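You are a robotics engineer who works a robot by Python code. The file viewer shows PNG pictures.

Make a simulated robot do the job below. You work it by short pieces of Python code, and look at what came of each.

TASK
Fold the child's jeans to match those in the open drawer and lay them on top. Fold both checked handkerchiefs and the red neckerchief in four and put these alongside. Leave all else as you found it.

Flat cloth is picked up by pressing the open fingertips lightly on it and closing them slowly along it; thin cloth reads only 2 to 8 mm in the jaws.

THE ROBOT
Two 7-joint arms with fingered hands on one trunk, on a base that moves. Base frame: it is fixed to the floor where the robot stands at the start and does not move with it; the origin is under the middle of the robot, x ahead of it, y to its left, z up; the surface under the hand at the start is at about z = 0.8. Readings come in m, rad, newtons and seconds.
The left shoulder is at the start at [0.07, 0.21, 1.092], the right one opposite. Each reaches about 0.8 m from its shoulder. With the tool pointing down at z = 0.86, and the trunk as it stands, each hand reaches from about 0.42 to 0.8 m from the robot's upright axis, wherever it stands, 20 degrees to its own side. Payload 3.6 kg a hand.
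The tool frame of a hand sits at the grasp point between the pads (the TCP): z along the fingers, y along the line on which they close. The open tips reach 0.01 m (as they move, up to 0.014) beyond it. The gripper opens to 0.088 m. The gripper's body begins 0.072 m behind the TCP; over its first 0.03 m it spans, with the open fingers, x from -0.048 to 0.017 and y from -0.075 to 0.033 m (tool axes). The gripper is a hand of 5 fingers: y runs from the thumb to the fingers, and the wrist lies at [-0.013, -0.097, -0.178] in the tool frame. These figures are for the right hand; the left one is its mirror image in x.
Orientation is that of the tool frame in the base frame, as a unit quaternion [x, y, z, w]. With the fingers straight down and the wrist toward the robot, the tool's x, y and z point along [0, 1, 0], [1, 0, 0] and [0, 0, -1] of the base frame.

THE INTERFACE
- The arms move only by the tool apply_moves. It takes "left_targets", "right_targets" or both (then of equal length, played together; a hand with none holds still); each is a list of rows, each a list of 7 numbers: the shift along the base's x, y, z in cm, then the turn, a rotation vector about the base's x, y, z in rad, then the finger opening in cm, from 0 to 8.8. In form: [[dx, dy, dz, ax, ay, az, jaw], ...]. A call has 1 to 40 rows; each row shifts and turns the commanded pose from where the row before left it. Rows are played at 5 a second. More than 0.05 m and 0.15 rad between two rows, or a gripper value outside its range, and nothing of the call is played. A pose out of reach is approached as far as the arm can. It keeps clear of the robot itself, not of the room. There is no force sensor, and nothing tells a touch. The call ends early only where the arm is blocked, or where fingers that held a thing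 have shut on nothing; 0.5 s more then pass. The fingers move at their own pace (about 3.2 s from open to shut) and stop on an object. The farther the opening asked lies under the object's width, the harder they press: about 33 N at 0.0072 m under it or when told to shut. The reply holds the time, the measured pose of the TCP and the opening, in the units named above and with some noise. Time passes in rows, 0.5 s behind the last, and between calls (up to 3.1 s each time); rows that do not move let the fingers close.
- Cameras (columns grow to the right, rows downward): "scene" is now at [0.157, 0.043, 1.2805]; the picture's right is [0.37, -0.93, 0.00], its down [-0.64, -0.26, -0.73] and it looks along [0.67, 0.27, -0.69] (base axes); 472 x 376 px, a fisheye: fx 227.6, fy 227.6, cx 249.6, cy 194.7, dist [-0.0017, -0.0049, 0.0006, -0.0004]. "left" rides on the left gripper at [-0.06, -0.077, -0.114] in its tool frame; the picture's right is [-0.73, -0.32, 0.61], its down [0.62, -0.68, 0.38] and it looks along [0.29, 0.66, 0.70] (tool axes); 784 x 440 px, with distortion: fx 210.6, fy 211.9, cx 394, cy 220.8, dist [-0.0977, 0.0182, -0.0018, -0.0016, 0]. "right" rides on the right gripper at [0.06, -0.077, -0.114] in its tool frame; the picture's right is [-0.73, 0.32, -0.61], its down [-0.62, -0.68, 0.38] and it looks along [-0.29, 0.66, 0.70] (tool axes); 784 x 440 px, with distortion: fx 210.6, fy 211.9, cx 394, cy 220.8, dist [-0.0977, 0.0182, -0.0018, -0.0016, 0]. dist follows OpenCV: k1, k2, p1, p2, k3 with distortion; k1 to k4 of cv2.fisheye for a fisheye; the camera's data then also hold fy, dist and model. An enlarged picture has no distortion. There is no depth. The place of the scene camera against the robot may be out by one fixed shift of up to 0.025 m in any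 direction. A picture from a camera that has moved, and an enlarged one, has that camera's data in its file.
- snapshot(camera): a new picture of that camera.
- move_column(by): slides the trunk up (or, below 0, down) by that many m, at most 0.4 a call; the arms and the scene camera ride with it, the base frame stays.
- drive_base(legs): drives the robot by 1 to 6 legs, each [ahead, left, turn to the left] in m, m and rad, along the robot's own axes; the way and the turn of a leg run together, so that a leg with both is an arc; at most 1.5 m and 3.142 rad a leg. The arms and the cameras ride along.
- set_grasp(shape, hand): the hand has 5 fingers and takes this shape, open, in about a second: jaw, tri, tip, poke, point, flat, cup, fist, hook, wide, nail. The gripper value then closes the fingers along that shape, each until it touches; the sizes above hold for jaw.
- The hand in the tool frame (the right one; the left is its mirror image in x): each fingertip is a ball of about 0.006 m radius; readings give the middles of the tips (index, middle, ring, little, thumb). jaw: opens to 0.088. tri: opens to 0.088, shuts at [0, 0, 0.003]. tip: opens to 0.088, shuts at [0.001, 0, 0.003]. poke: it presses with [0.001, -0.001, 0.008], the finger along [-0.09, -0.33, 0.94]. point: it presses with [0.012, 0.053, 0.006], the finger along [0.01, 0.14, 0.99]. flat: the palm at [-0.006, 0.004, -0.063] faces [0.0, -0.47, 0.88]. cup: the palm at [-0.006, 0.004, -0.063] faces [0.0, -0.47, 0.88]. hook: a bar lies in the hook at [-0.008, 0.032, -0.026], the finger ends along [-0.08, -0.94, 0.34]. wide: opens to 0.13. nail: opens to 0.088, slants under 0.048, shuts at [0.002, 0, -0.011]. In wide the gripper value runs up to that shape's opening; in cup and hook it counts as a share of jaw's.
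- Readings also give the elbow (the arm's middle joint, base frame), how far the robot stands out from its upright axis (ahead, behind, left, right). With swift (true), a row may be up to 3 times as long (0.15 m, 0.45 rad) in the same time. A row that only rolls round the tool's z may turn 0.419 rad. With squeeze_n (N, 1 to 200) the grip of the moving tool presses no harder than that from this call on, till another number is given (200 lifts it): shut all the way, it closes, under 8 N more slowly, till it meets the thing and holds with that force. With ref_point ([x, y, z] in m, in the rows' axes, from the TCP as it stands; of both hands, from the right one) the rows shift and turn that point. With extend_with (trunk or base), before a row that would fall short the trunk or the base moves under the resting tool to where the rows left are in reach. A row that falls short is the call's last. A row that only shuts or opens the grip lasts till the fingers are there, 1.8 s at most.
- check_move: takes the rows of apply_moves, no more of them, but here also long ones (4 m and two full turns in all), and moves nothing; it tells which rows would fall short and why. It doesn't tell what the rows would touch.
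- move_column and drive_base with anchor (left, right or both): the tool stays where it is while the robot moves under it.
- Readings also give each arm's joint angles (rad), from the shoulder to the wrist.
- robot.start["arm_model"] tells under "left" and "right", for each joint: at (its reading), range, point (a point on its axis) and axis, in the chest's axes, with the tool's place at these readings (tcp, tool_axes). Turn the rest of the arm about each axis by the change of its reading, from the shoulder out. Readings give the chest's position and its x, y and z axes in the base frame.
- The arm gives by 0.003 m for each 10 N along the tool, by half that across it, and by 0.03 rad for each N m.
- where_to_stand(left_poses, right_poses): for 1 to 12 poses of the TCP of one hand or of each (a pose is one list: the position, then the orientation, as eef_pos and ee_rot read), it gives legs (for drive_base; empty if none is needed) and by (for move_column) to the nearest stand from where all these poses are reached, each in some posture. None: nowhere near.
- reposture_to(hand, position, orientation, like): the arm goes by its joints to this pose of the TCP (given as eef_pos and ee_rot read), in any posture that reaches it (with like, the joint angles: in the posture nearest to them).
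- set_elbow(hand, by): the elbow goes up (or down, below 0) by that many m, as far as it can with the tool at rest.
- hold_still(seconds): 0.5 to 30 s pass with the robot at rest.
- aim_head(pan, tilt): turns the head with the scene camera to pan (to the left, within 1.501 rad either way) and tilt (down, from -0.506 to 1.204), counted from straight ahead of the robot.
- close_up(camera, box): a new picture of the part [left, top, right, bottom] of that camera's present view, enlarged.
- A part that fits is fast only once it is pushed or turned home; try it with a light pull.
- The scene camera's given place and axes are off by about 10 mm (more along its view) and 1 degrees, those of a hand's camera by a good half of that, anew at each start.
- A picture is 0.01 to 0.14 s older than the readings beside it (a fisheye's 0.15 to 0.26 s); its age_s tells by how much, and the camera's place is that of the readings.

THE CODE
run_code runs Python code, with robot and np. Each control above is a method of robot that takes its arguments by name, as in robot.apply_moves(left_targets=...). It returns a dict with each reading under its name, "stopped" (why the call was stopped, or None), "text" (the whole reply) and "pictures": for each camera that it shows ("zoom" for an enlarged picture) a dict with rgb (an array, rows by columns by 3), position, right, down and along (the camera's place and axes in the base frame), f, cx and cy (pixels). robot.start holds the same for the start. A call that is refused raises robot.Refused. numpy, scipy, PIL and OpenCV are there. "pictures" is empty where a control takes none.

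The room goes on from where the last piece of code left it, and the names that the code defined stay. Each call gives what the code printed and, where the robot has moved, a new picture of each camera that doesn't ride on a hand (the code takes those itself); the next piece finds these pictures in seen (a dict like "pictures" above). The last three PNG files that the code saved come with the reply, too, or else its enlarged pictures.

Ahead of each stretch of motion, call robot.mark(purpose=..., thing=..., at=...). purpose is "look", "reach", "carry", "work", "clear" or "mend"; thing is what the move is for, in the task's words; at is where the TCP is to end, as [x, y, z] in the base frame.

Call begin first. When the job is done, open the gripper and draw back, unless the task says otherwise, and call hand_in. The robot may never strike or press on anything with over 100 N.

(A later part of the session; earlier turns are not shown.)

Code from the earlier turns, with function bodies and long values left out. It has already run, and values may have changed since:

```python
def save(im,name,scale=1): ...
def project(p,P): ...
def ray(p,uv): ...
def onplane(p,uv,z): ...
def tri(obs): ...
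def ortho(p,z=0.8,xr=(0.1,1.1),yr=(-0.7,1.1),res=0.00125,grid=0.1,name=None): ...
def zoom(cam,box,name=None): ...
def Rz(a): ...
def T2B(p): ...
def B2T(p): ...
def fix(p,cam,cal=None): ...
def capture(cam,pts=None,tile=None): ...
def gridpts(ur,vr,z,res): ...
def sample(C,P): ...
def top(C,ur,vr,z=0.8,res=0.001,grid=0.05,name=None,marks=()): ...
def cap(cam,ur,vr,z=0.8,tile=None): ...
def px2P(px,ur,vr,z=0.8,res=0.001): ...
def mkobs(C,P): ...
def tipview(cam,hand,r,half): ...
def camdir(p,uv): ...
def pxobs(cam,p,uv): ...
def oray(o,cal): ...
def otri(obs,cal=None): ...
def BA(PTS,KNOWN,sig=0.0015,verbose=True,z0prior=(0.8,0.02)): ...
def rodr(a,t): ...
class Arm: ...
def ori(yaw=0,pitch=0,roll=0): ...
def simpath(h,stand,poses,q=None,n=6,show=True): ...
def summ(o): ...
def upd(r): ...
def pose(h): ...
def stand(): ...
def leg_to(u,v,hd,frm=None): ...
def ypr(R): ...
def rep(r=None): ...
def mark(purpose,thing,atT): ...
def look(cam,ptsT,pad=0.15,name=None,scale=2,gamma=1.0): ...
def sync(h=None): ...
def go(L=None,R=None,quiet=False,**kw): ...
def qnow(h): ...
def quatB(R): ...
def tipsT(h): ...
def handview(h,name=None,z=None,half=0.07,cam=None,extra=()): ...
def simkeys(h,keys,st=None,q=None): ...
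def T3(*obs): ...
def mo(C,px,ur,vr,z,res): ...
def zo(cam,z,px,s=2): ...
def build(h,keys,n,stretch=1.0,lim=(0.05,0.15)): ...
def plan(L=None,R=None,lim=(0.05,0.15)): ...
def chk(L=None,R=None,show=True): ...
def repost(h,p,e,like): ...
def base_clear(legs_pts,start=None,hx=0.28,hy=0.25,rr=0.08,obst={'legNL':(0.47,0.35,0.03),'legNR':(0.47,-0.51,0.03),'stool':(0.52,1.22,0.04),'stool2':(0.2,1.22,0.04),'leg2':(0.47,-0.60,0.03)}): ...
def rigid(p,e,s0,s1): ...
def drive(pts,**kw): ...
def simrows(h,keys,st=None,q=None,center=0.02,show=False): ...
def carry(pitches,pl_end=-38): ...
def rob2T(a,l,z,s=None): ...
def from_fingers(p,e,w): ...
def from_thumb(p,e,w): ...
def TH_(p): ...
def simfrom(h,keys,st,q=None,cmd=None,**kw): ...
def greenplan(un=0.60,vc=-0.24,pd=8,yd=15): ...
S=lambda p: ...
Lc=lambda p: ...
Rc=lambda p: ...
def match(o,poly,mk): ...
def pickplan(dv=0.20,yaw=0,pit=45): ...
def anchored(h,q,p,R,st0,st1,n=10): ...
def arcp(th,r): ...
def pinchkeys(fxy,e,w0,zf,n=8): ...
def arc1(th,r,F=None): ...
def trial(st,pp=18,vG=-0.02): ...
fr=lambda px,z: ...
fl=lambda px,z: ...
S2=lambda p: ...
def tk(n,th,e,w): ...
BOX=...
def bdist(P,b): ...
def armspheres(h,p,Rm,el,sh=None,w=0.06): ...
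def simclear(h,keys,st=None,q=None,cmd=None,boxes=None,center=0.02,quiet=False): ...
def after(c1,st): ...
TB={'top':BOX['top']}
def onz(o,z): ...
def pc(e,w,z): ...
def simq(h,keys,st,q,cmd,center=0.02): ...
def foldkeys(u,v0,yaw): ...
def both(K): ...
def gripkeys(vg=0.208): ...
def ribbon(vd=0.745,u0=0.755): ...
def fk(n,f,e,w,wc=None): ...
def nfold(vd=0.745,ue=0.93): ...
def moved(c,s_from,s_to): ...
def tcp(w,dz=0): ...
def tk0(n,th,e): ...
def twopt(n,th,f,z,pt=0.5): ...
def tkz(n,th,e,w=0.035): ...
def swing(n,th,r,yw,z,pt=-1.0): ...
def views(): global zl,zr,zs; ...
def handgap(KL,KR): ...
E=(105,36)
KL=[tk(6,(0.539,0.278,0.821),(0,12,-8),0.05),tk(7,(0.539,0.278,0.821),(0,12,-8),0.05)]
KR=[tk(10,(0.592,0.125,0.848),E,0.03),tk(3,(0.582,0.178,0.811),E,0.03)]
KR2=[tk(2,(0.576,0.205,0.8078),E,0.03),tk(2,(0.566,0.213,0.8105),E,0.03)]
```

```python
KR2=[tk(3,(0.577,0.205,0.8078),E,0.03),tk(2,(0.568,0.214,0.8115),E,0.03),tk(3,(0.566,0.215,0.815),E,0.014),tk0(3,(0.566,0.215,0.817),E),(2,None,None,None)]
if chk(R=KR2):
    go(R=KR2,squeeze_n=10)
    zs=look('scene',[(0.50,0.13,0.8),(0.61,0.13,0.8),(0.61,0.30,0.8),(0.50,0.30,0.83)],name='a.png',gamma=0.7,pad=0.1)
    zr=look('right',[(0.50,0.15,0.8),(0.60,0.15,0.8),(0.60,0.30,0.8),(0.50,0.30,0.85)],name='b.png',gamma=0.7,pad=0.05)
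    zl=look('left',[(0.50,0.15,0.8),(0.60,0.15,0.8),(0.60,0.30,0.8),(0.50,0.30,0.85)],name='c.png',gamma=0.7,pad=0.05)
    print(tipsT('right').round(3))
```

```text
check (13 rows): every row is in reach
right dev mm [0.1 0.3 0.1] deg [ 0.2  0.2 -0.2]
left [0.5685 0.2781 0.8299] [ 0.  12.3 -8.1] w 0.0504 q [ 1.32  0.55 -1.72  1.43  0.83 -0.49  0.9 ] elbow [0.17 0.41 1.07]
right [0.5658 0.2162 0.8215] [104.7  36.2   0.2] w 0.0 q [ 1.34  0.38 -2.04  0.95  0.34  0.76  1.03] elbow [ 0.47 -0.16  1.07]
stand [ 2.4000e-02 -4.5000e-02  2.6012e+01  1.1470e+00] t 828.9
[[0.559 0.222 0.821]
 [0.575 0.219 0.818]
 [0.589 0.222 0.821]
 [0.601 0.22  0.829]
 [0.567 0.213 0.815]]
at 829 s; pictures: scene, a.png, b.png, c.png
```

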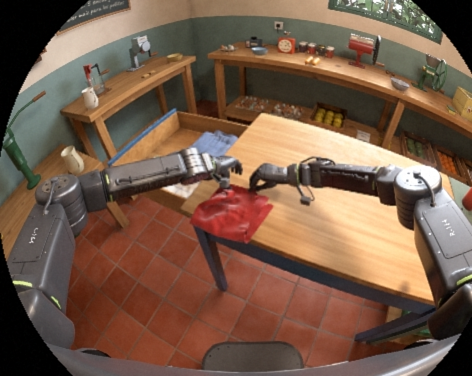

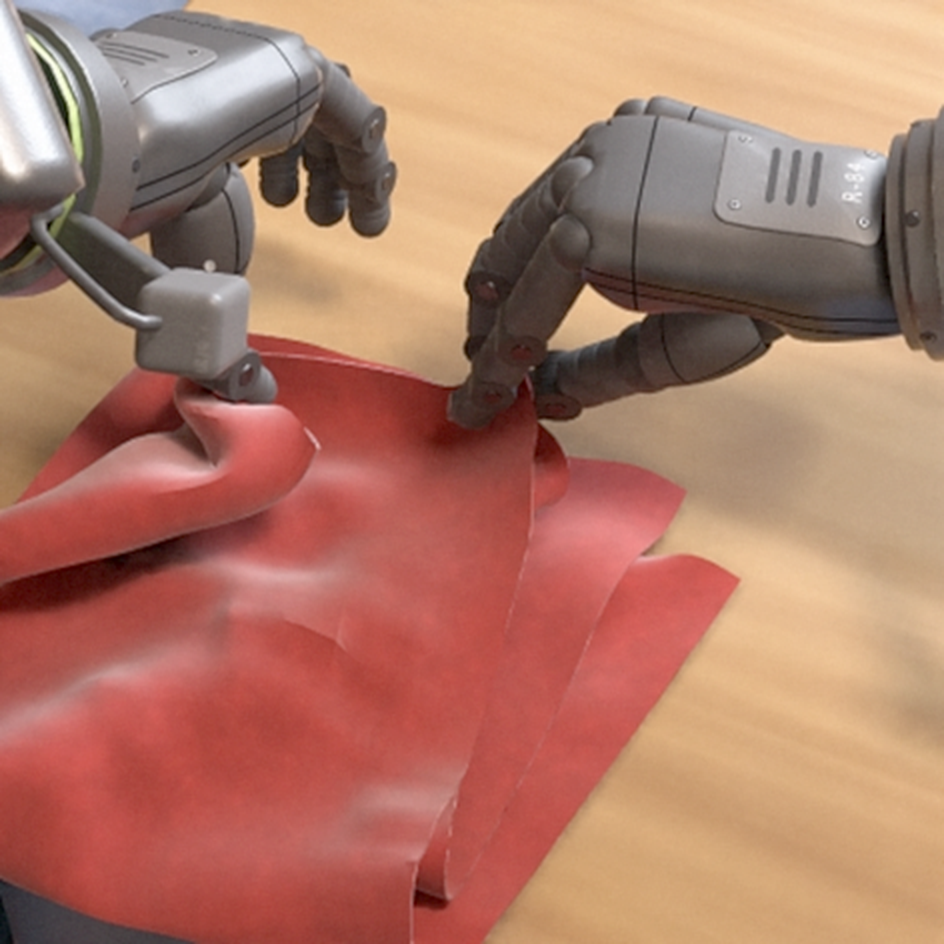

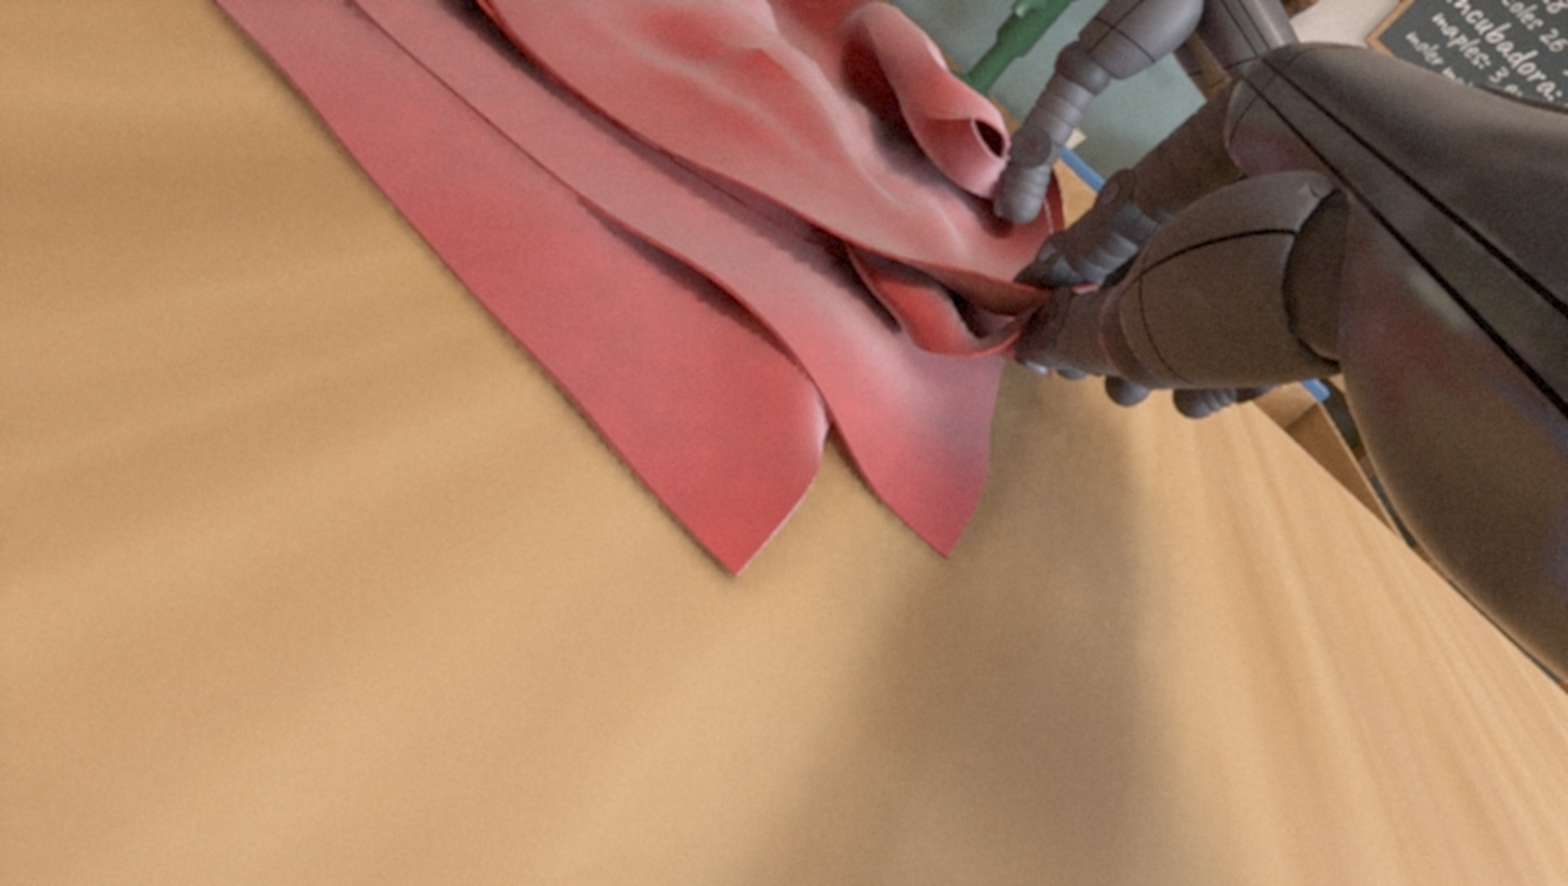

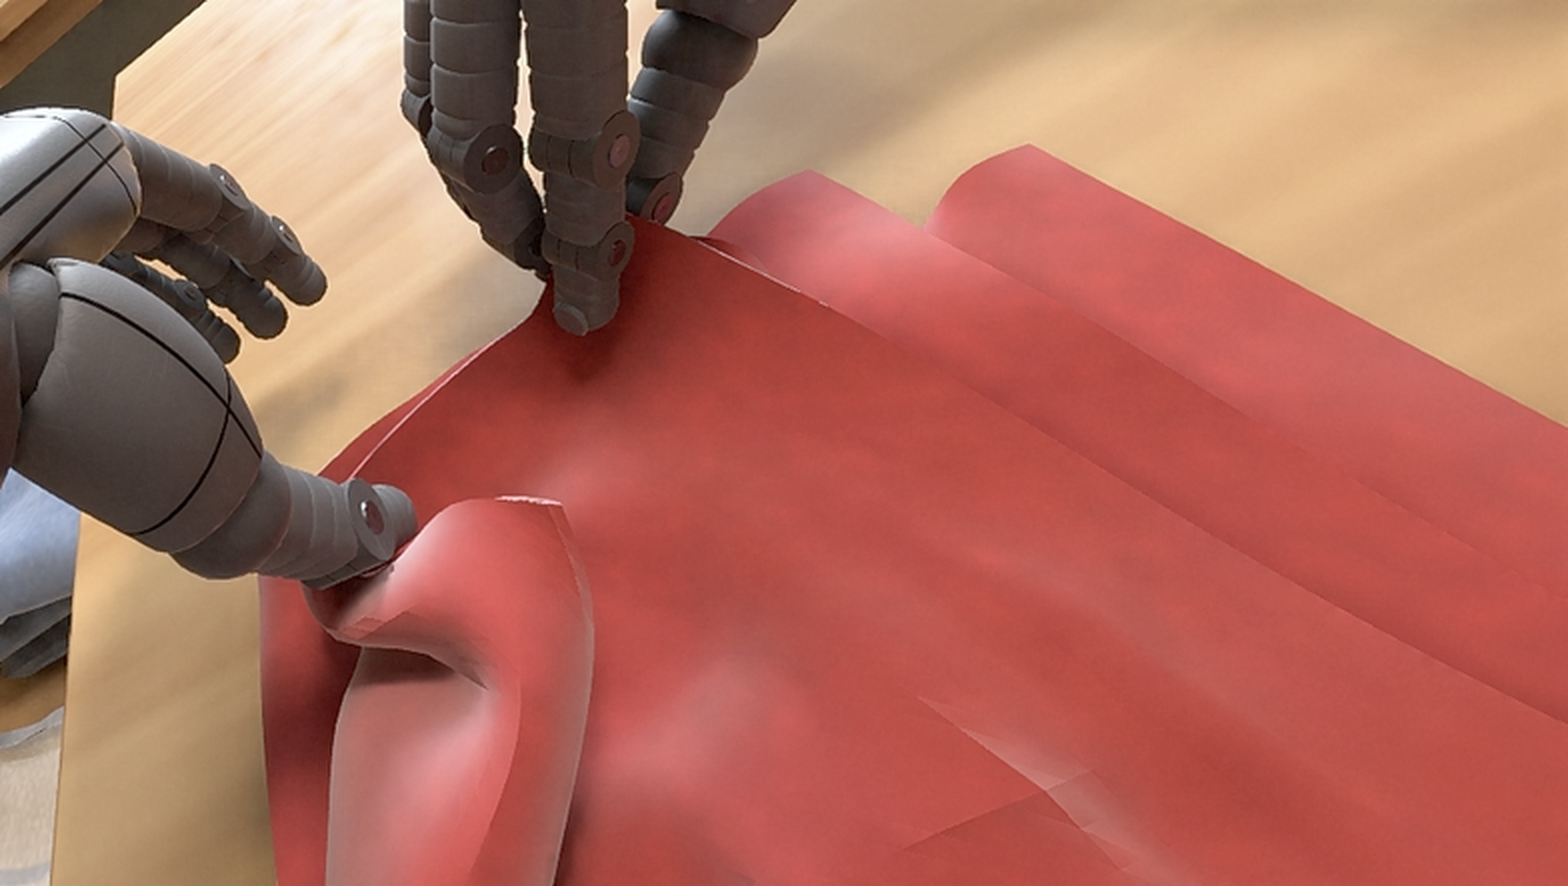

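```python
KR=[(2,(0.565,0.208,0.833),(103,34),None),(5,(0.558,0.170,0.836),(96,30),None)]
KL=[tk(3,(0.538,0.280,0.821),(0,12,0),0.05),tk(4,(0.540,0.300,0.821),(0,12,12),0.05)]
print(handgap(KL,KR))
def v3():
    global zs,zr,zl
    zs=look('scene',[(0.38,0.12,0.8),(0.60,0.12,0.8),(0.60,0.35,0.8),(0.38,0.35,0.83)],name='a.png',gamma=0.7,pad=0.03)
    zr=look('right',[(0.45,0.14,0.8),(0.60,0.14,0.8),(0.60,0.33,0.8),(0.45,0.33,0.85)],name='b.png',gamma=0.7,pad=0.05)
    zl=look('left',[(0.45,0.14,0.8),(0.60,0.14,0.8),(0.60,0.34,0.8),(0.45,0.34,0.85)],name='c.png',gamma=0.7,pad=0.05)
if chk(L=KL,R=KR):
    mark('work','red neckerchief',KR[-1][1])
    go(L=KL,R=KR); v3()
```

```text
(np.float64(0.022614628867051536), 5, 6)
check (7 rows): every row is in reach
left dev mm [-0.8 -1.   0.5] deg [-0.2  0.  -0. ]
right dev mm [ 0.5 -0.3  0.4] deg [ 0.5 -0.1 -0.1]
left [0.5692 0.2986 0.8299] [ 0.  12.  11.8] w 0.0504 q [ 1.34  0.49 -1.75  1.49  0.49 -0.8   1.03] elbow [0.19 0.4  1.08]
right [0.5585 0.1697 0.8364] [96.1 30.5 -0.2] w 0.0 q [ 1.45  0.62 -2.06  1.39  0.34  0.41  1.03] elbow [ 0.48 -0.23  1.1 ]
stand [ 2.4000e-02 -4.5000e-02  2.6012e+01  1.1460e+00] t 831.1
at 831 s; pictures: scene, a.png, b.png, c.png
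```

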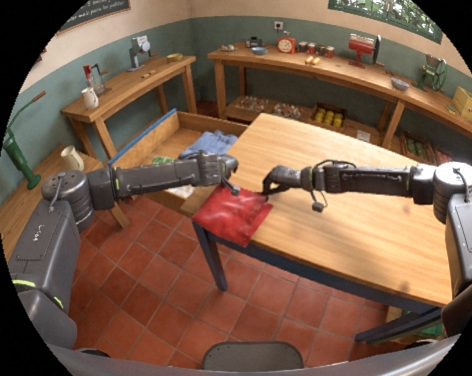

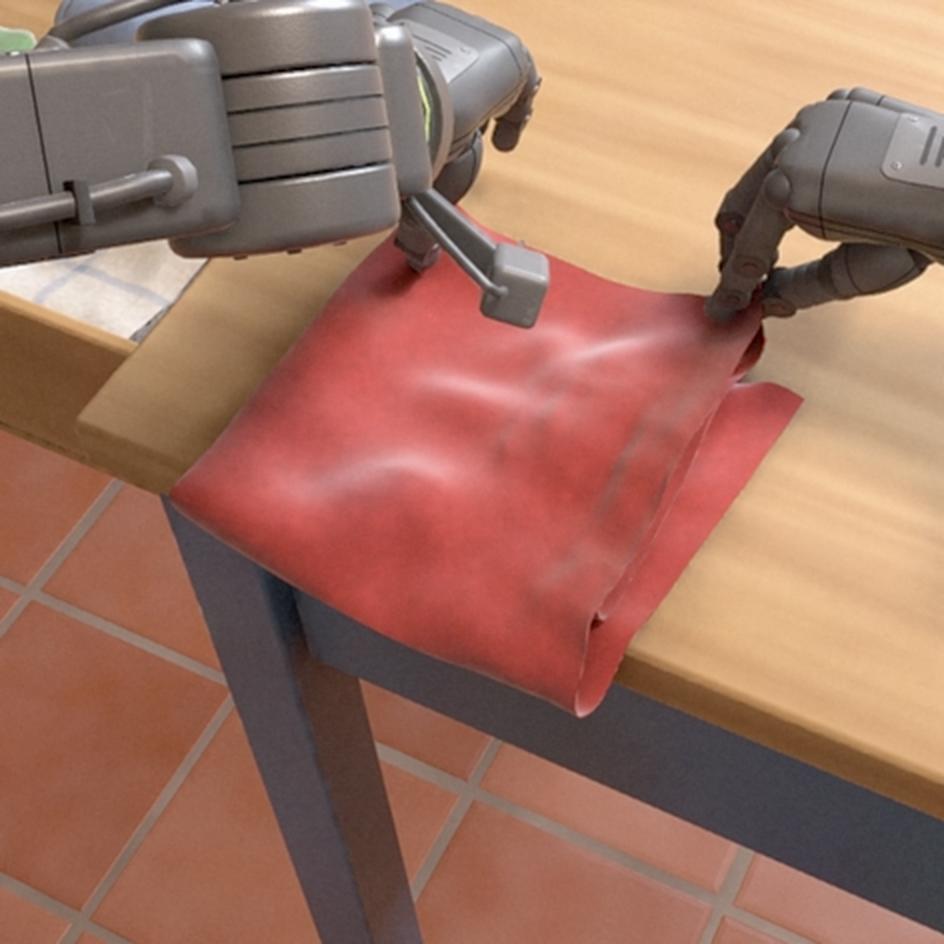

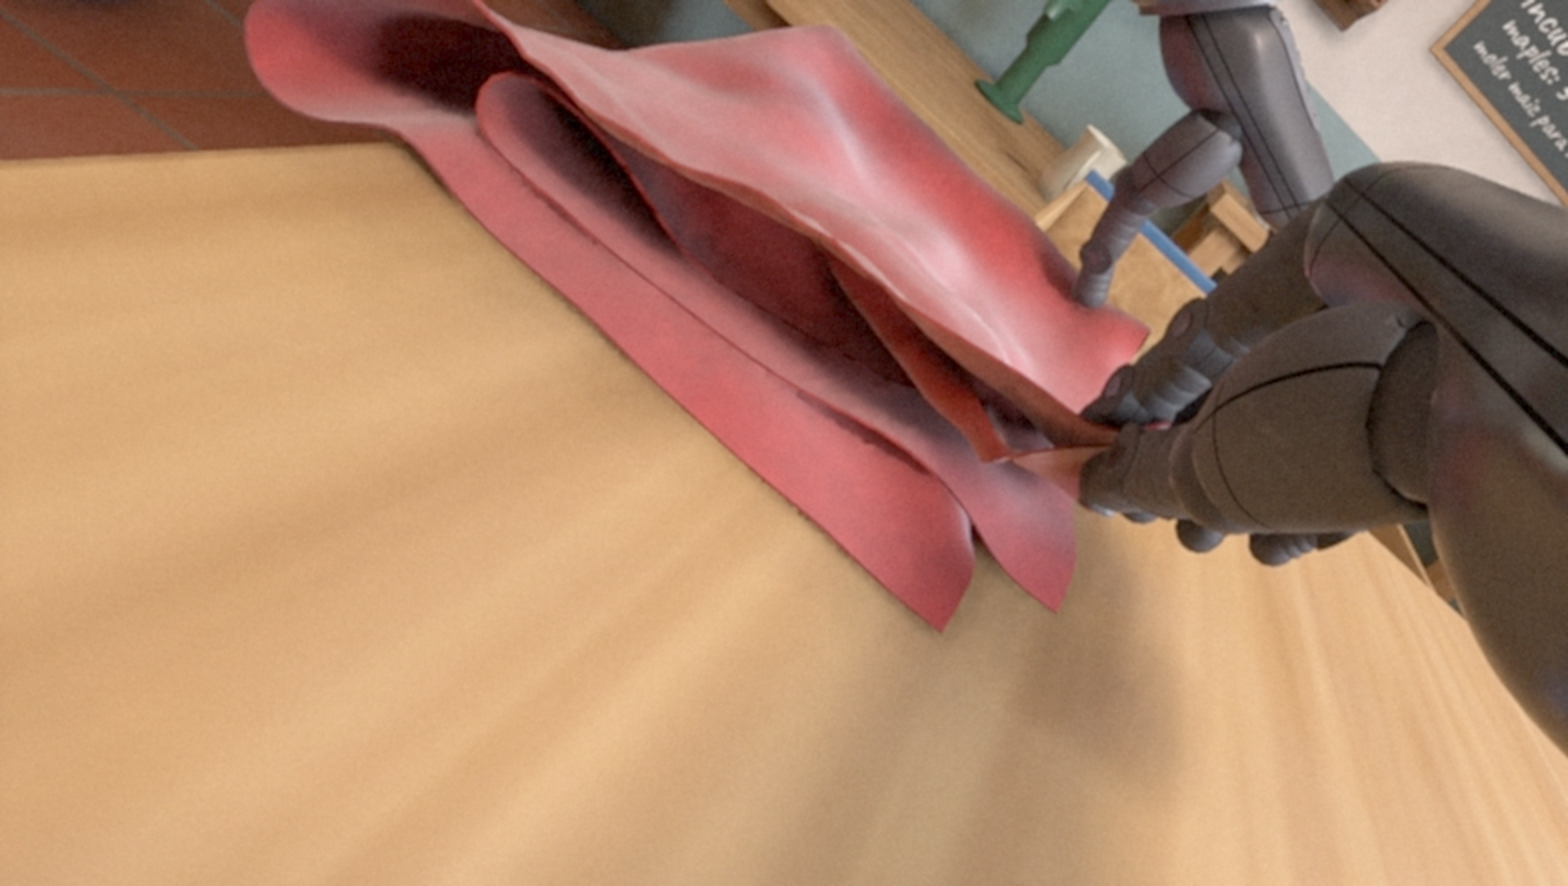

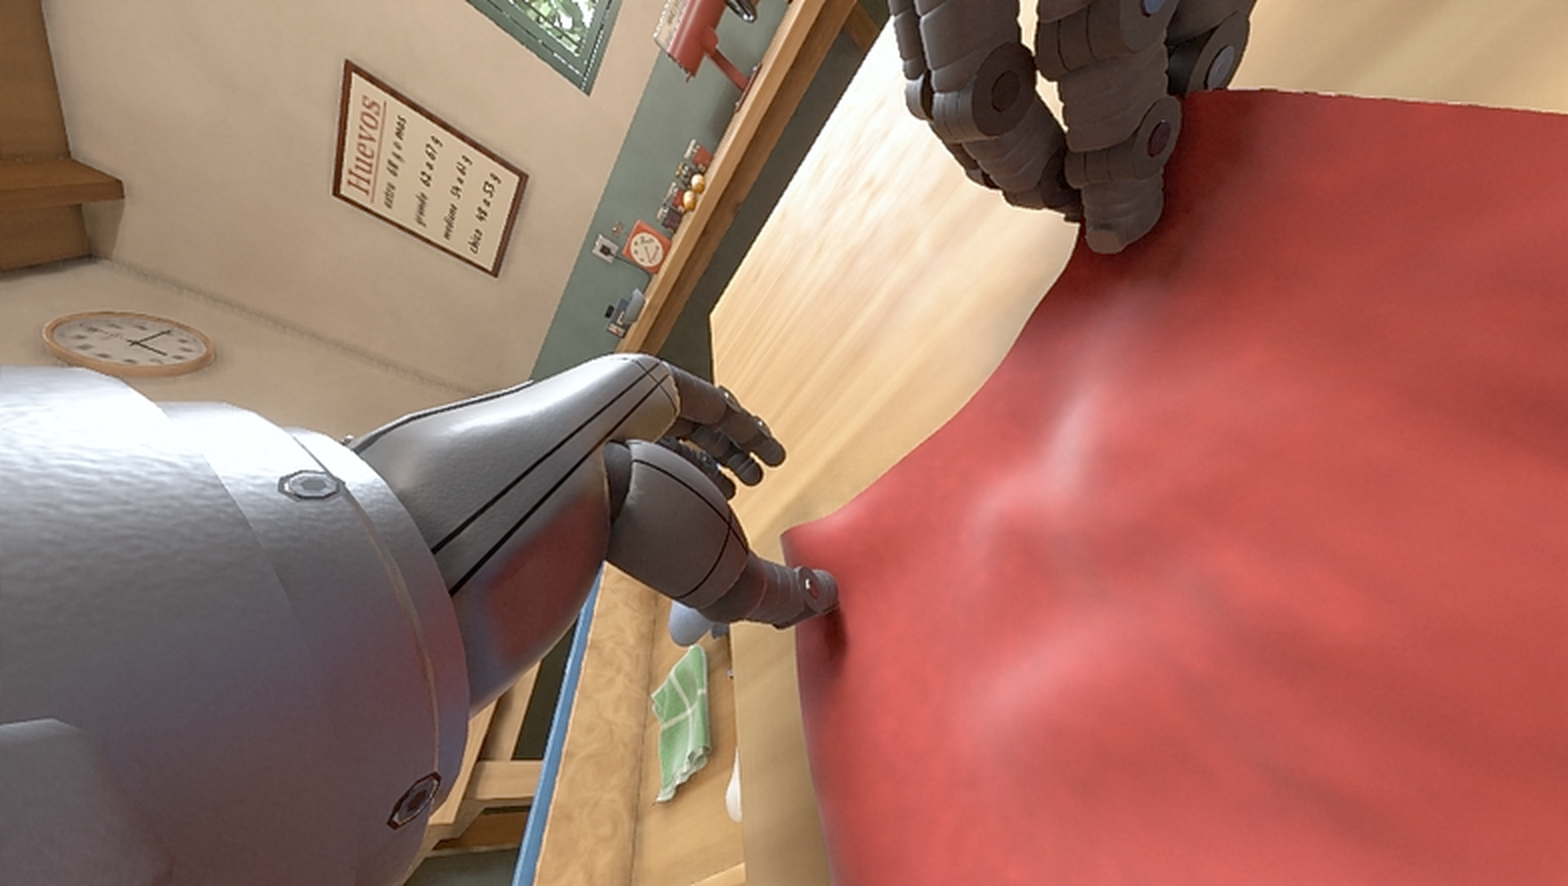

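```python
print('D',T3(S((804,400)),Rc((942,632))),'A',onz(Rc((1058,612)),0.802))
print('top spine',T3(Lc((781,533)),Rc((1149,332))))
print('fold right',T3(S((582,716)),Rc((247,40))),'inner fold',T3(S((597,620)),Rc((477,105))),'fold left',onz(S((170,495)),0.81),onz(S((170,495)),0.80))
for px in [(290,570),(400,640),(480,680)]: print(onz(S(px),0.805))
for px in [(520,243),(600,280),(700,297)]: print('far',onz(S(px),0.82))
print(tipsT('right').round(3))
```

```text
D (array([0.546, 0.139, 0.803]), array([1.3, 1.3])) A [0.569 0.164 0.802]
top spine (array([0.567, 0.307, 0.824]), array([1.7, 1.7]))
fold right (array([0.394, 0.159, 0.794]), array([1.6, 1.6])) inner fold (array([0.423, 0.167, 0.807]), array([1.2, 1.2])) fold left [0.401 0.327 0.81 ] [0.406 0.333 0.8  ]
[0.395 0.273 0.805]
[0.387 0.224 0.805]
[0.386 0.192 0.805]
far [0.557 0.266 0.82 ]
far [0.553 0.228 0.82 ]
far [0.561 0.189 0.82 ]
[[0.551 0.176 0.835]
 [0.568 0.17  0.833]
 [0.582 0.171 0.836]
 [0.594 0.168 0.845]
 [0.559 0.168 0.832]]
at 831 s; pictures: none, as the robot has not moved
```

```python
E2=(96,32)
KR=[tk0(3,(0.555,0.163,0.8165),E2),tk(3,(0.555,0.163,0.816),E2,0.025),tk(3,(0.562,0.128,0.816),E2,0.035),(4,(0.575,0.07,0.875),(84,32),0.045),(7,(0.575,-0.13,0.945),(48,32),0.05)]
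KL=[(9,None,None,None),(3,(0.562,0.295,0.87),(0,16,8),0.06),(4,(0.47,0.262,0.905),(0,34,0),0.08),tk(4,(0.362,0.243,0.815),(0,50),0.086)]
KL2=[tk(3,(0.366,0.243,0.768),(0,55),0.086),tk(3,(0.398,0.243,0.752),(0,56),0.086)]
print(handgap(KL,KR)); simclear('left',KL+KL2,boxes=TB); simclear('right',KR,boxes=TB)
print(chk(L=KL+KL2))
if chk(L=KL,R=KR):
    mark('clear','red neckerchief',KR[2][1])
    go(R=KR[:3],quiet=True)
    mark('reach','red neckerchief',(0.412,0.243,0.80))
    go(L=KL[1:],R=KR[3:])
    zs=look('scene',[(0.36,0.12,0.8),(0.60,0.12,0.8),(0.60,0.35,0.8),(0.36,0.35,0.83)],name='a.png',gamma=0.7,pad=0.03)
    zr=look('right',[(0.36,0.14,0.8),(0.60,0.14,0.8),(0.60,0.33,0.8),(0.36,0.33,0.85)],name='b.png',gamma=0.7,pad=0.05)
    zl=look('left',[(0.38,0.14,0.78),(0.60,0.14,0.8),(0.60,0.34,0.8),(0.38,0.34,0.78)],name='c.png',gamma=0.7,pad=0.05)
```

```text
(np.float64(0.04740919021944681), 13, 5)
left [ 2.000e-02 -4.000e-02  2.601e+01  1.150e+00] err 0.000 margin 0.30 j4 q6 -0.82..-0.77 q [ 0.49  0.81 -1.39  1.82 -1.4  -0.79  2.19] el [0.01 0.4  0.94] {'top': (0.041, 'little', 25)}
right [ 2.000e-02 -4.000e-02  2.601e+01  1.150e+00] err 0.000 margin 0.27 j4 q6 -0.18..0.46 q [ 1.09  1.71 -1.51  2.24 -0.16 -0.18  1.58] el [ 0.3  -0.49  1.15] {'top': (0.029, 'thumb', 3)}
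check (26 rows): every row is in reach
True
check (20 rows): every row is in reach
left dev mm [-0.5 -1.   0.5] deg [ 0.  -0.2  0.1]
right dev mm [-0.4 -0.3  0.3] deg [ 0.  -0.2  0.1]
left [0.3914 0.242  0.8543] [ 0.  50.2  0. ] w 0.0814 q [ 0.63  0.99 -1.49  2.18 -1.02 -0.84  1.88] elbow [-0.01  0.44  0.99]
right [ 0.5746 -0.1303  0.9453] [48.2 32.1 -0.1] w 0.0497 q [ 0.94  1.73 -1.38  2.25 -0.35 -0.17  1.77] elbow [ 0.3  -0.48  1.16]
stand [ 2.4000e-02 -4.5000e-02  2.6012e+01  1.1460e+00] t 837.3
at 837 s; pictures: scene, a.png, b.png, c.png
```

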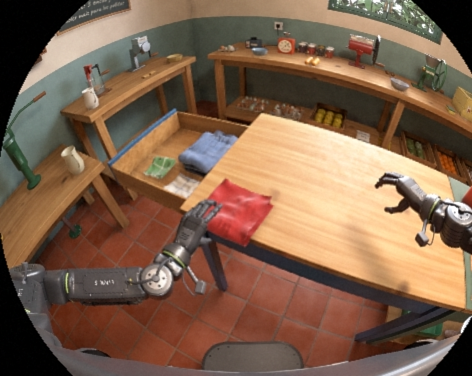

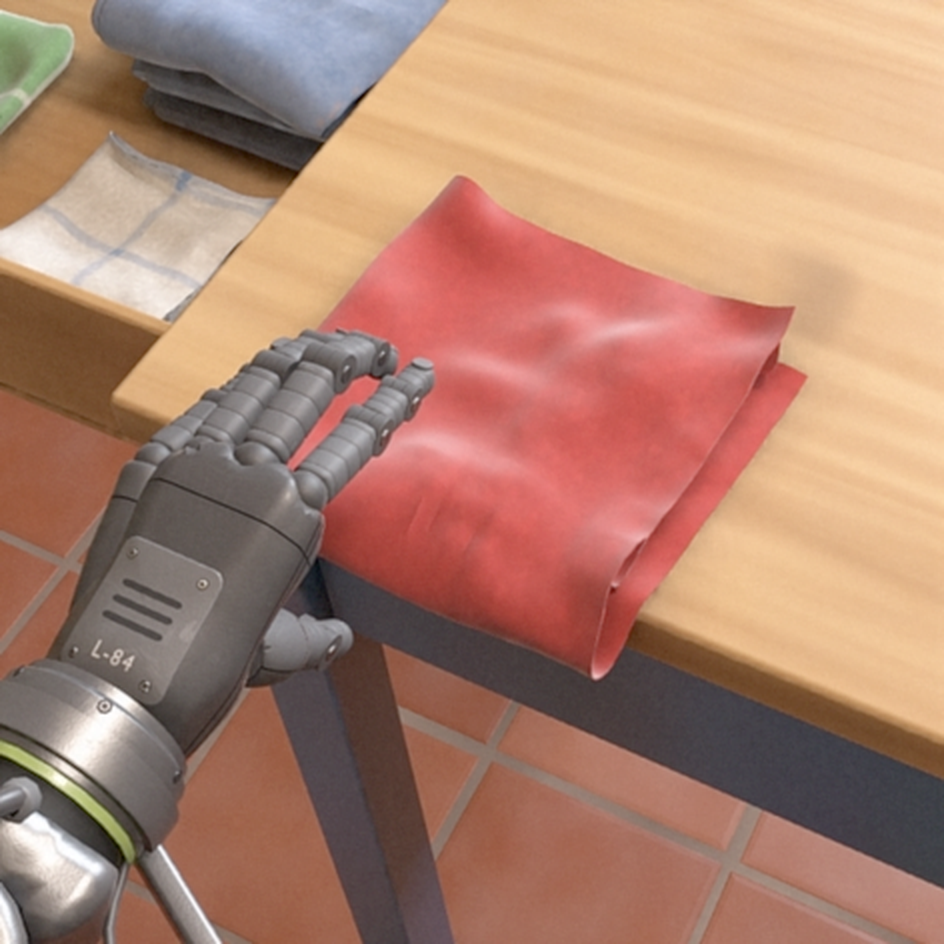

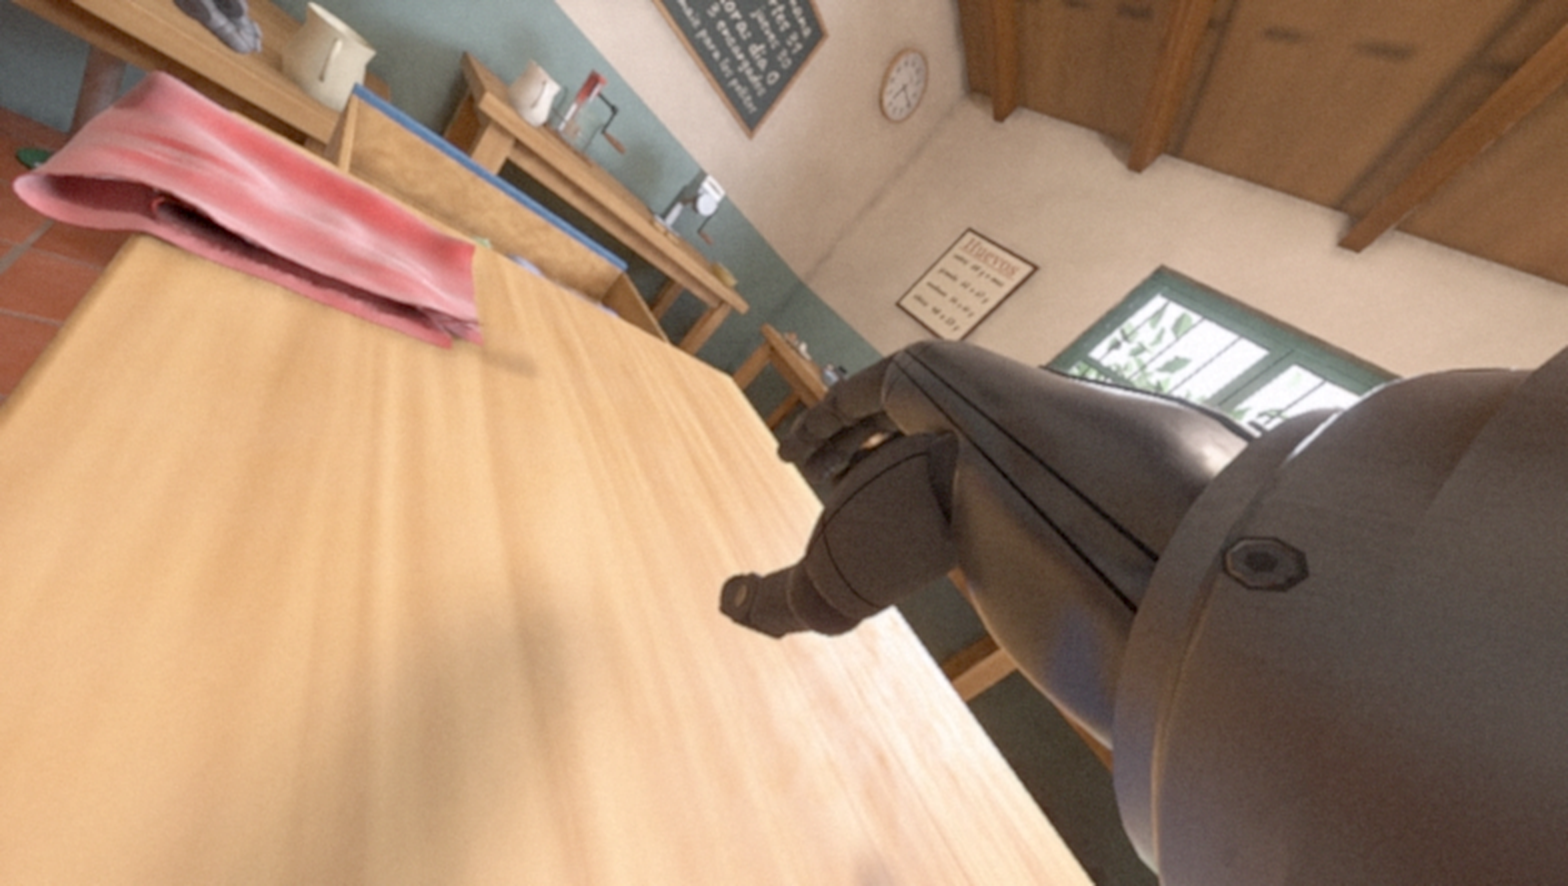

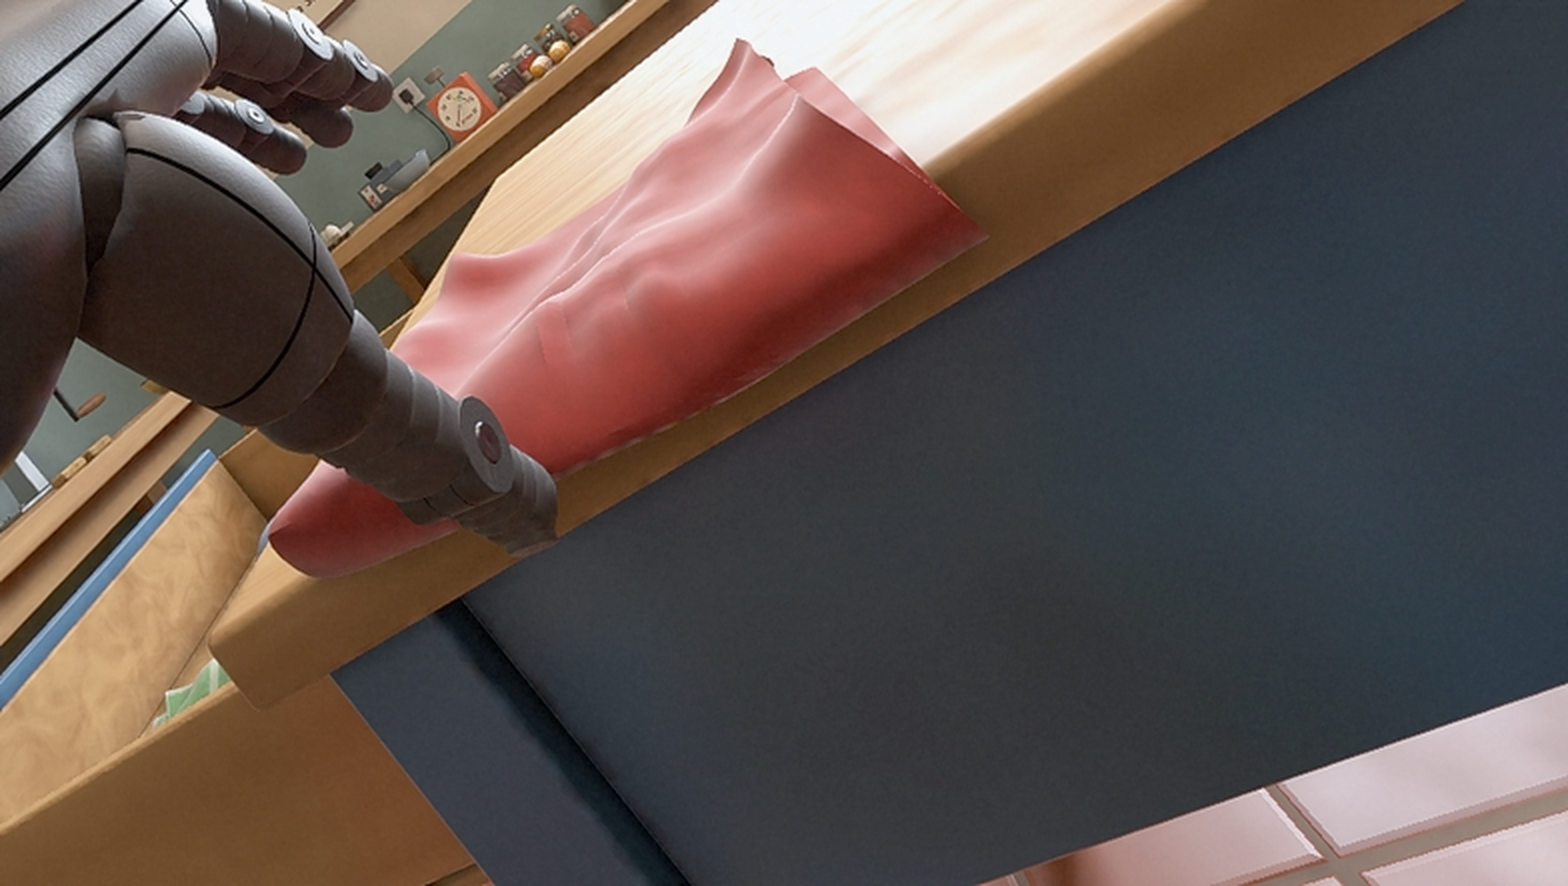

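```python
print('B',onz(S((795,307)),0.818),'D',onz(S((807,375)),0.802),'top spine',onz(S((460,176)),0.824),'fold right',T3(S((598,680)),Rc((14,187))))
vg=0.238
KL=[tk(3,(0.366,vg,0.768),(0,55),0.086),tk(3,(0.392,vg,0.750),(0,55),0.078),fk(4,(0.440,vg,0.8078),(0,52),0.048),fk(4,(0.430,vg,0.8078),(0,52),0.02),tk0(4,(0.413,vg,0.803),(0,52)),(2,None,None,None)]
for k in KL[:-1]: print(k[1].round(3), (k[1]+ori(*k[2])@np.array([0,-k[3]/2-0.006,0.002])).round(3))
simclear('left',KL,boxes=TB)
if chk(L=KL):
    go(L=KL,squeeze_n=14)
    zs=look('scene',[(0.36,0.12,0.8),(0.60,0.12,0.8),(0.60,0.35,0.8),(0.36,0.35,0.83)],name='a.png',gamma=0.7,pad=0.03)
    zl=look('left',[(0.36,0.14,0.78),(0.60,0.14,0.8),(0.60,0.34,0.8),(0.36,0.34,0.78)],name='c.png',gamma=0.7,pad=0.05)
    print(tipsT('left').round(3))
```

```text
B [0.564 0.152 0.818] D [0.545 0.138 0.802] top spine [0.566 0.307 0.824] fold right (array([0.393, 0.156, 0.8  ]), array([2.3, 2.3]))
[0.392 0.238 0.809] [0.366 0.238 0.768]
[0.416 0.238 0.788] [0.392 0.238 0.75 ]
[0.419 0.238 0.786] [0.402 0.238 0.761]
[0.418 0.238 0.797] [0.41  0.238 0.783]
[0.413 0.238 0.808] [0.411 0.238 0.802]
left [ 2.000e-02 -4.000e-02  2.601e+01  1.150e+00] err 0.000 margin 0.41 j4 q6 -0.87..-0.79 q [ 0.53  0.86 -1.42  1.95 -1.22 -0.79  2.04] el [0.   0.42 0.96] {'top': (0.018, 'little', 10)}
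check (20 rows): every row is in reach
left dev mm [-0.3 -0.8  1.8] deg [ 0.1 -0.1  0.1]
left [0.4124 0.2372 0.8093] [-0.  52.1  0.1] w 0.0 q [ 0.57  0.87 -1.48  1.96 -1.2  -0.83  2.03] elbow [0.01 0.42 0.96]
right [ 0.5743 -0.1307  0.9453] [48.2 32.1 -0.1] w 0.0497 q [ 0.94  1.73 -1.38  2.25 -0.34 -0.17  1.77] elbow [ 0.3  -0.48  1.16]
stand [ 2.4000e-02 -4.5000e-02  2.6012e+01  1.1460e+00] t 841.9
[[0.417 0.231 0.808]
 [0.417 0.246 0.809]
 [0.414 0.261 0.809]
 [0.404 0.273 0.816]
 [0.41  0.237 0.8  ]]
at 842 s; pictures: scene, a.png, c.png
```

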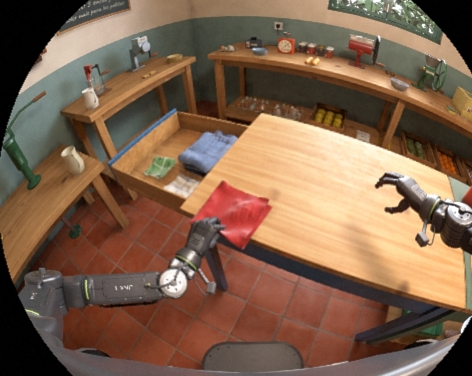

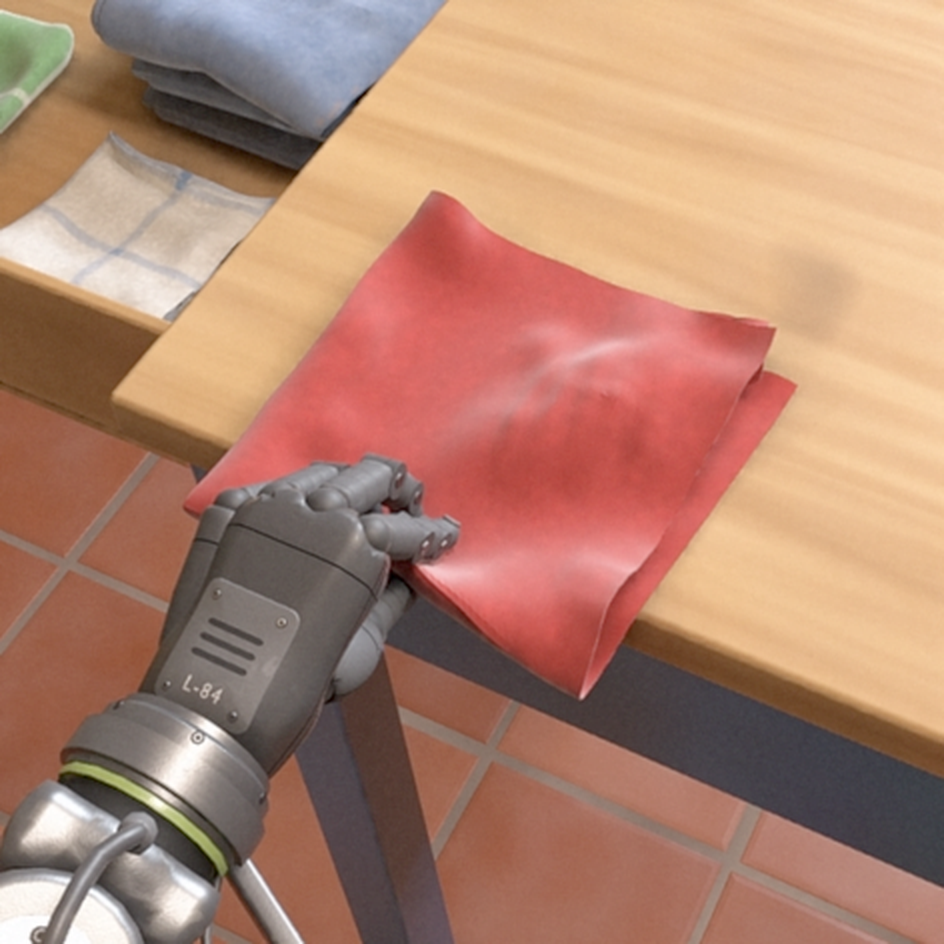

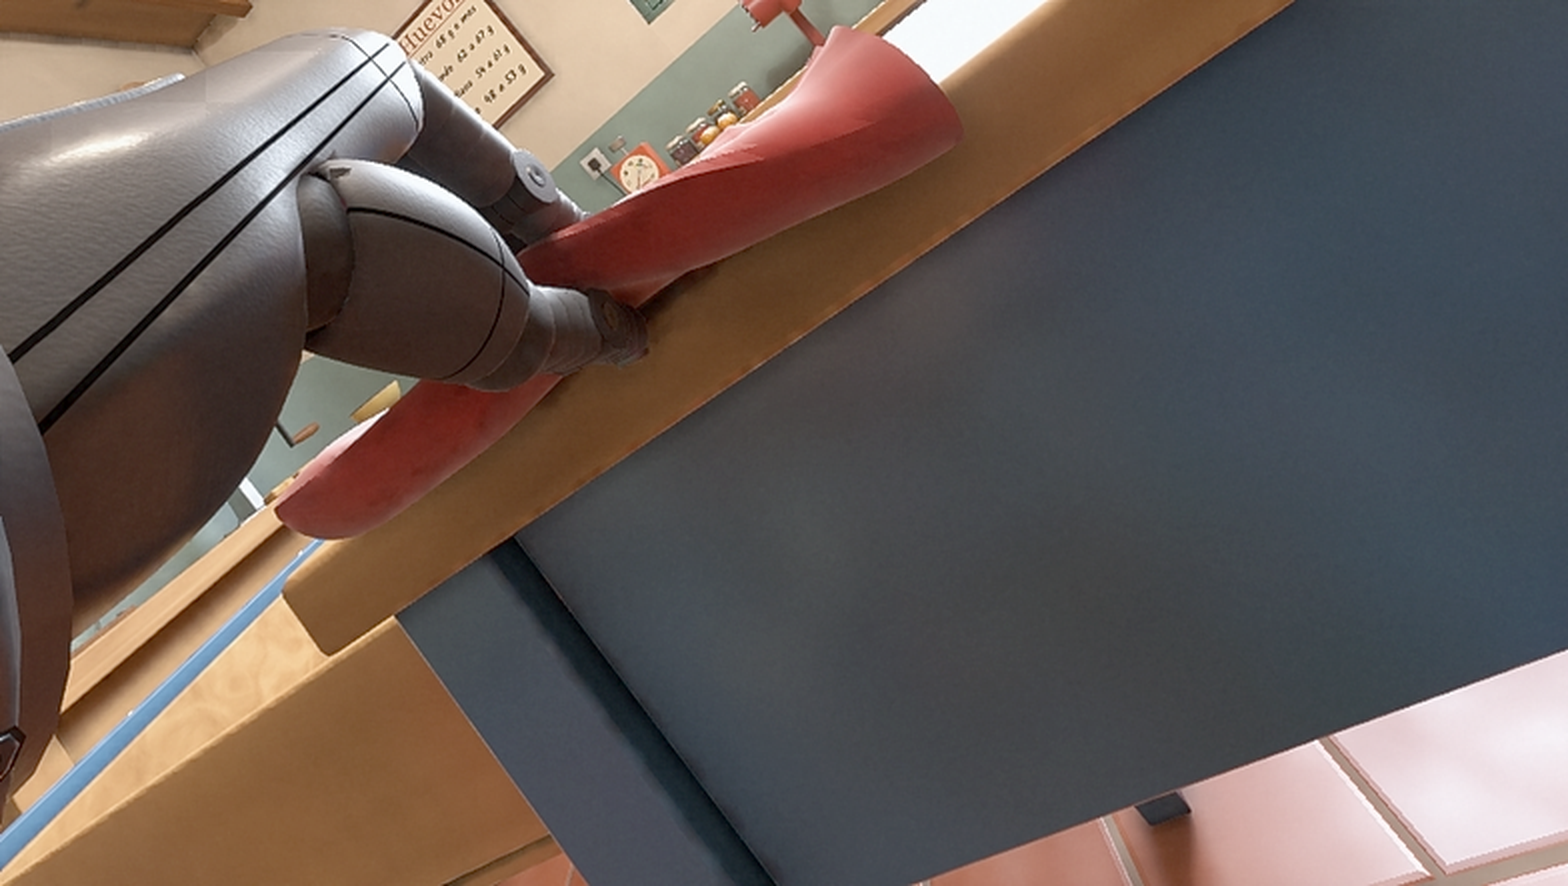

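```python
KL=[(3,(0.420,0.237,0.86),(0,50),None),(3,(0.447,0.238,0.925),(0,46),None),(4,(0.49,0.225,0.99),(8,42),None)]
q1,c1=simclear('left',KL,boxes=TB); chk(L=KL)
s0=stand()
def lay(vd=0.747,ue=0.795):
    return [(8,(ue+0.10,vd,0.93),(0,42),None),(4,(ue+0.095,vd,0.82),(0,42),None),(3,(ue+0.06,vd,0.765),(0,42),None),(3,(ue+0.025,vd,0.715),(0,40),None),(3,(ue,vd,0.675),(0,35),None),(3,(ue-0.005,vd,0.682),(0,35),0.03),(3,(ue-0.04,vd,0.70),(0,35),0.04),(4,(ue-0.06,vd,0.80),(0,30),0.05)]
for st in [(0.205,0.655,-7,1.145),(0.135,0.585,0,1.145),(0.17,0.62,-3,1.145),(0.205,0.60,0,1.145)]:
    c2=moved(c1,s0,st); print(c2[0].round(3))
    simclear('left',lay(),st=st,q=q1,cmd=c2,boxes=BOX)
    print(base_clear([(0.08,0.51,0),st[:3]])[1])
```

```text
left [ 2.000e-02 -4.000e-02  2.601e+01  1.150e+00] err 0.000 margin 0.27 j6 q6 -1.14..-0.80 q [ 1.09  0.73 -1.38  2.21 -0.1  -1.14  1.37] el [0.11 0.44 1.04] {'top': (0.042, 'thumb', 0)}
check (10 rows): every row is in reach
[0.742 0.628 0.989]
left [ 0.2   0.66 -7.    1.14] err 0.000 margin 0.15 j6 q6 -1.27..-0.95 q [ 0.57  0.77 -1.23  2.01 -0.39 -1.27  1.53] el [0.46 1.03 0.95] {'near': (np.float64(0.037), 'fore', 26), 'front': (np.float64(0.006), 'fore', 20), 'jeans': (0.03, 'cam', 19)}
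{'legNL': 0.03, 'legNR': 0.342, 'stool': 0.311, 'stool2': 0.27, 'leg2': 0.424}
[0.672 0.623 0.989]
left [0.14 0.58 0.   1.14] err 0.000 margin 0.31 j6 q6 -1.10..-0.52 q [ 0.72  0.72 -1.22  1.72 -0.25 -0.93  1.46] el [0.37 0.98 0.97] {'near': (np.float64(0.027), 'fore', 25), 'front': (np.float64(0.028), 'fore', 25), 'jeans': (0.03, 'cam', 19)}
{'legNL': 0.04, 'legNR': 0.342, 'stool': 0.38, 'stool2': 0.345, 'leg2': 0.424}
[0.708 0.63  0.989]
left [ 0.17  0.62 -3.    1.14] err 0.000 margin 0.30 j6 q6 -1.12..-0.75 q [ 0.68  0.76 -1.26  1.88 -0.31 -1.1   1.52] el [0.42 1.01 0.96] {'near': (np.float64(0.033), 'fore', 26), 'front': (np.float64(0.015), 'fore', 20), 'jeans': (0.03, 'cam', 19)}
{'legNL': 0.031, 'legNR': 0.342, 'stool': 0.343, 'stool2': 0.311, 'leg2': 0.424}
[0.742 0.638 0.989]
left [0.2  0.6  0.   1.14] err 0.000 margin 0.29 j6 q6 -1.12..-0.79 q [ 0.64  0.8  -1.28  1.97 -0.35 -1.11  1.52] el [0.42 1.01 0.96] {'near': (np.float64(0.033), 'fore', 26), 'front': (np.float64(0.013), 'fore', 20), 'jeans': (0.03, 'cam', 19)}
{'legNL': -0.007, 'legNR': 0.342, 'stool': 0.344, 'stool2': 0.33, 'leg2': 0.424}
at 842 s; pictures: scene
```

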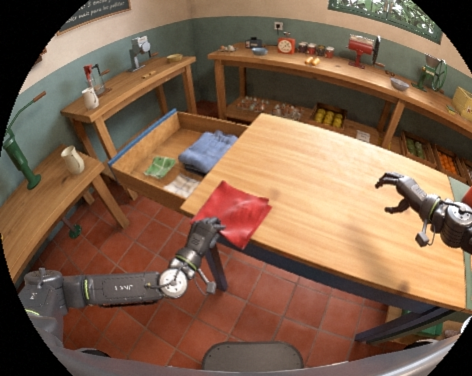

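```python
mark('carry','red neckerchief',(0.795,0.747,0.675))
go(L=KL)
p=pose('left')[0]
box=[p+np.array(d) for d in [(-0.06,-0.11,0.03),(0.12,-0.11,-0.16),(0.12,0.11,-0.16),(-0.06,0.11,0.03),(-0.06,0,-0.16)]]
zs=look('scene',box,name='a.png',gamma=0.7,pad=0.05)
zr=look('right',box,name='b.png',gamma=0.7,pad=0.05)
zl=look('left',box,name='c.png',gamma=0.7,pad=0.05)
```

```text
left dev mm [-0.8 -0.4  0.4] deg [ 0.2 -0.1 -0.1]
left [0.4892 0.2246 0.9904] [ 7.7 42.1  0.3] w 0.0 q [ 1.12  0.73 -1.4   2.22 -0.11 -1.16  1.38] elbow [0.11 0.44 1.04]
right [ 0.5748 -0.1304  0.9454] [48.2 32.1 -0.1] w 0.0497 q [ 0.94  1.73 -1.38  2.25 -0.34 -0.18  1.77] elbow [ 0.3  -0.48  1.16]
stand [ 2.4000e-02 -4.5000e-02  2.6012e+01  1.1470e+00] t 845.3
at 846 s; pictures: scene, a.png, b.png, c.png
```

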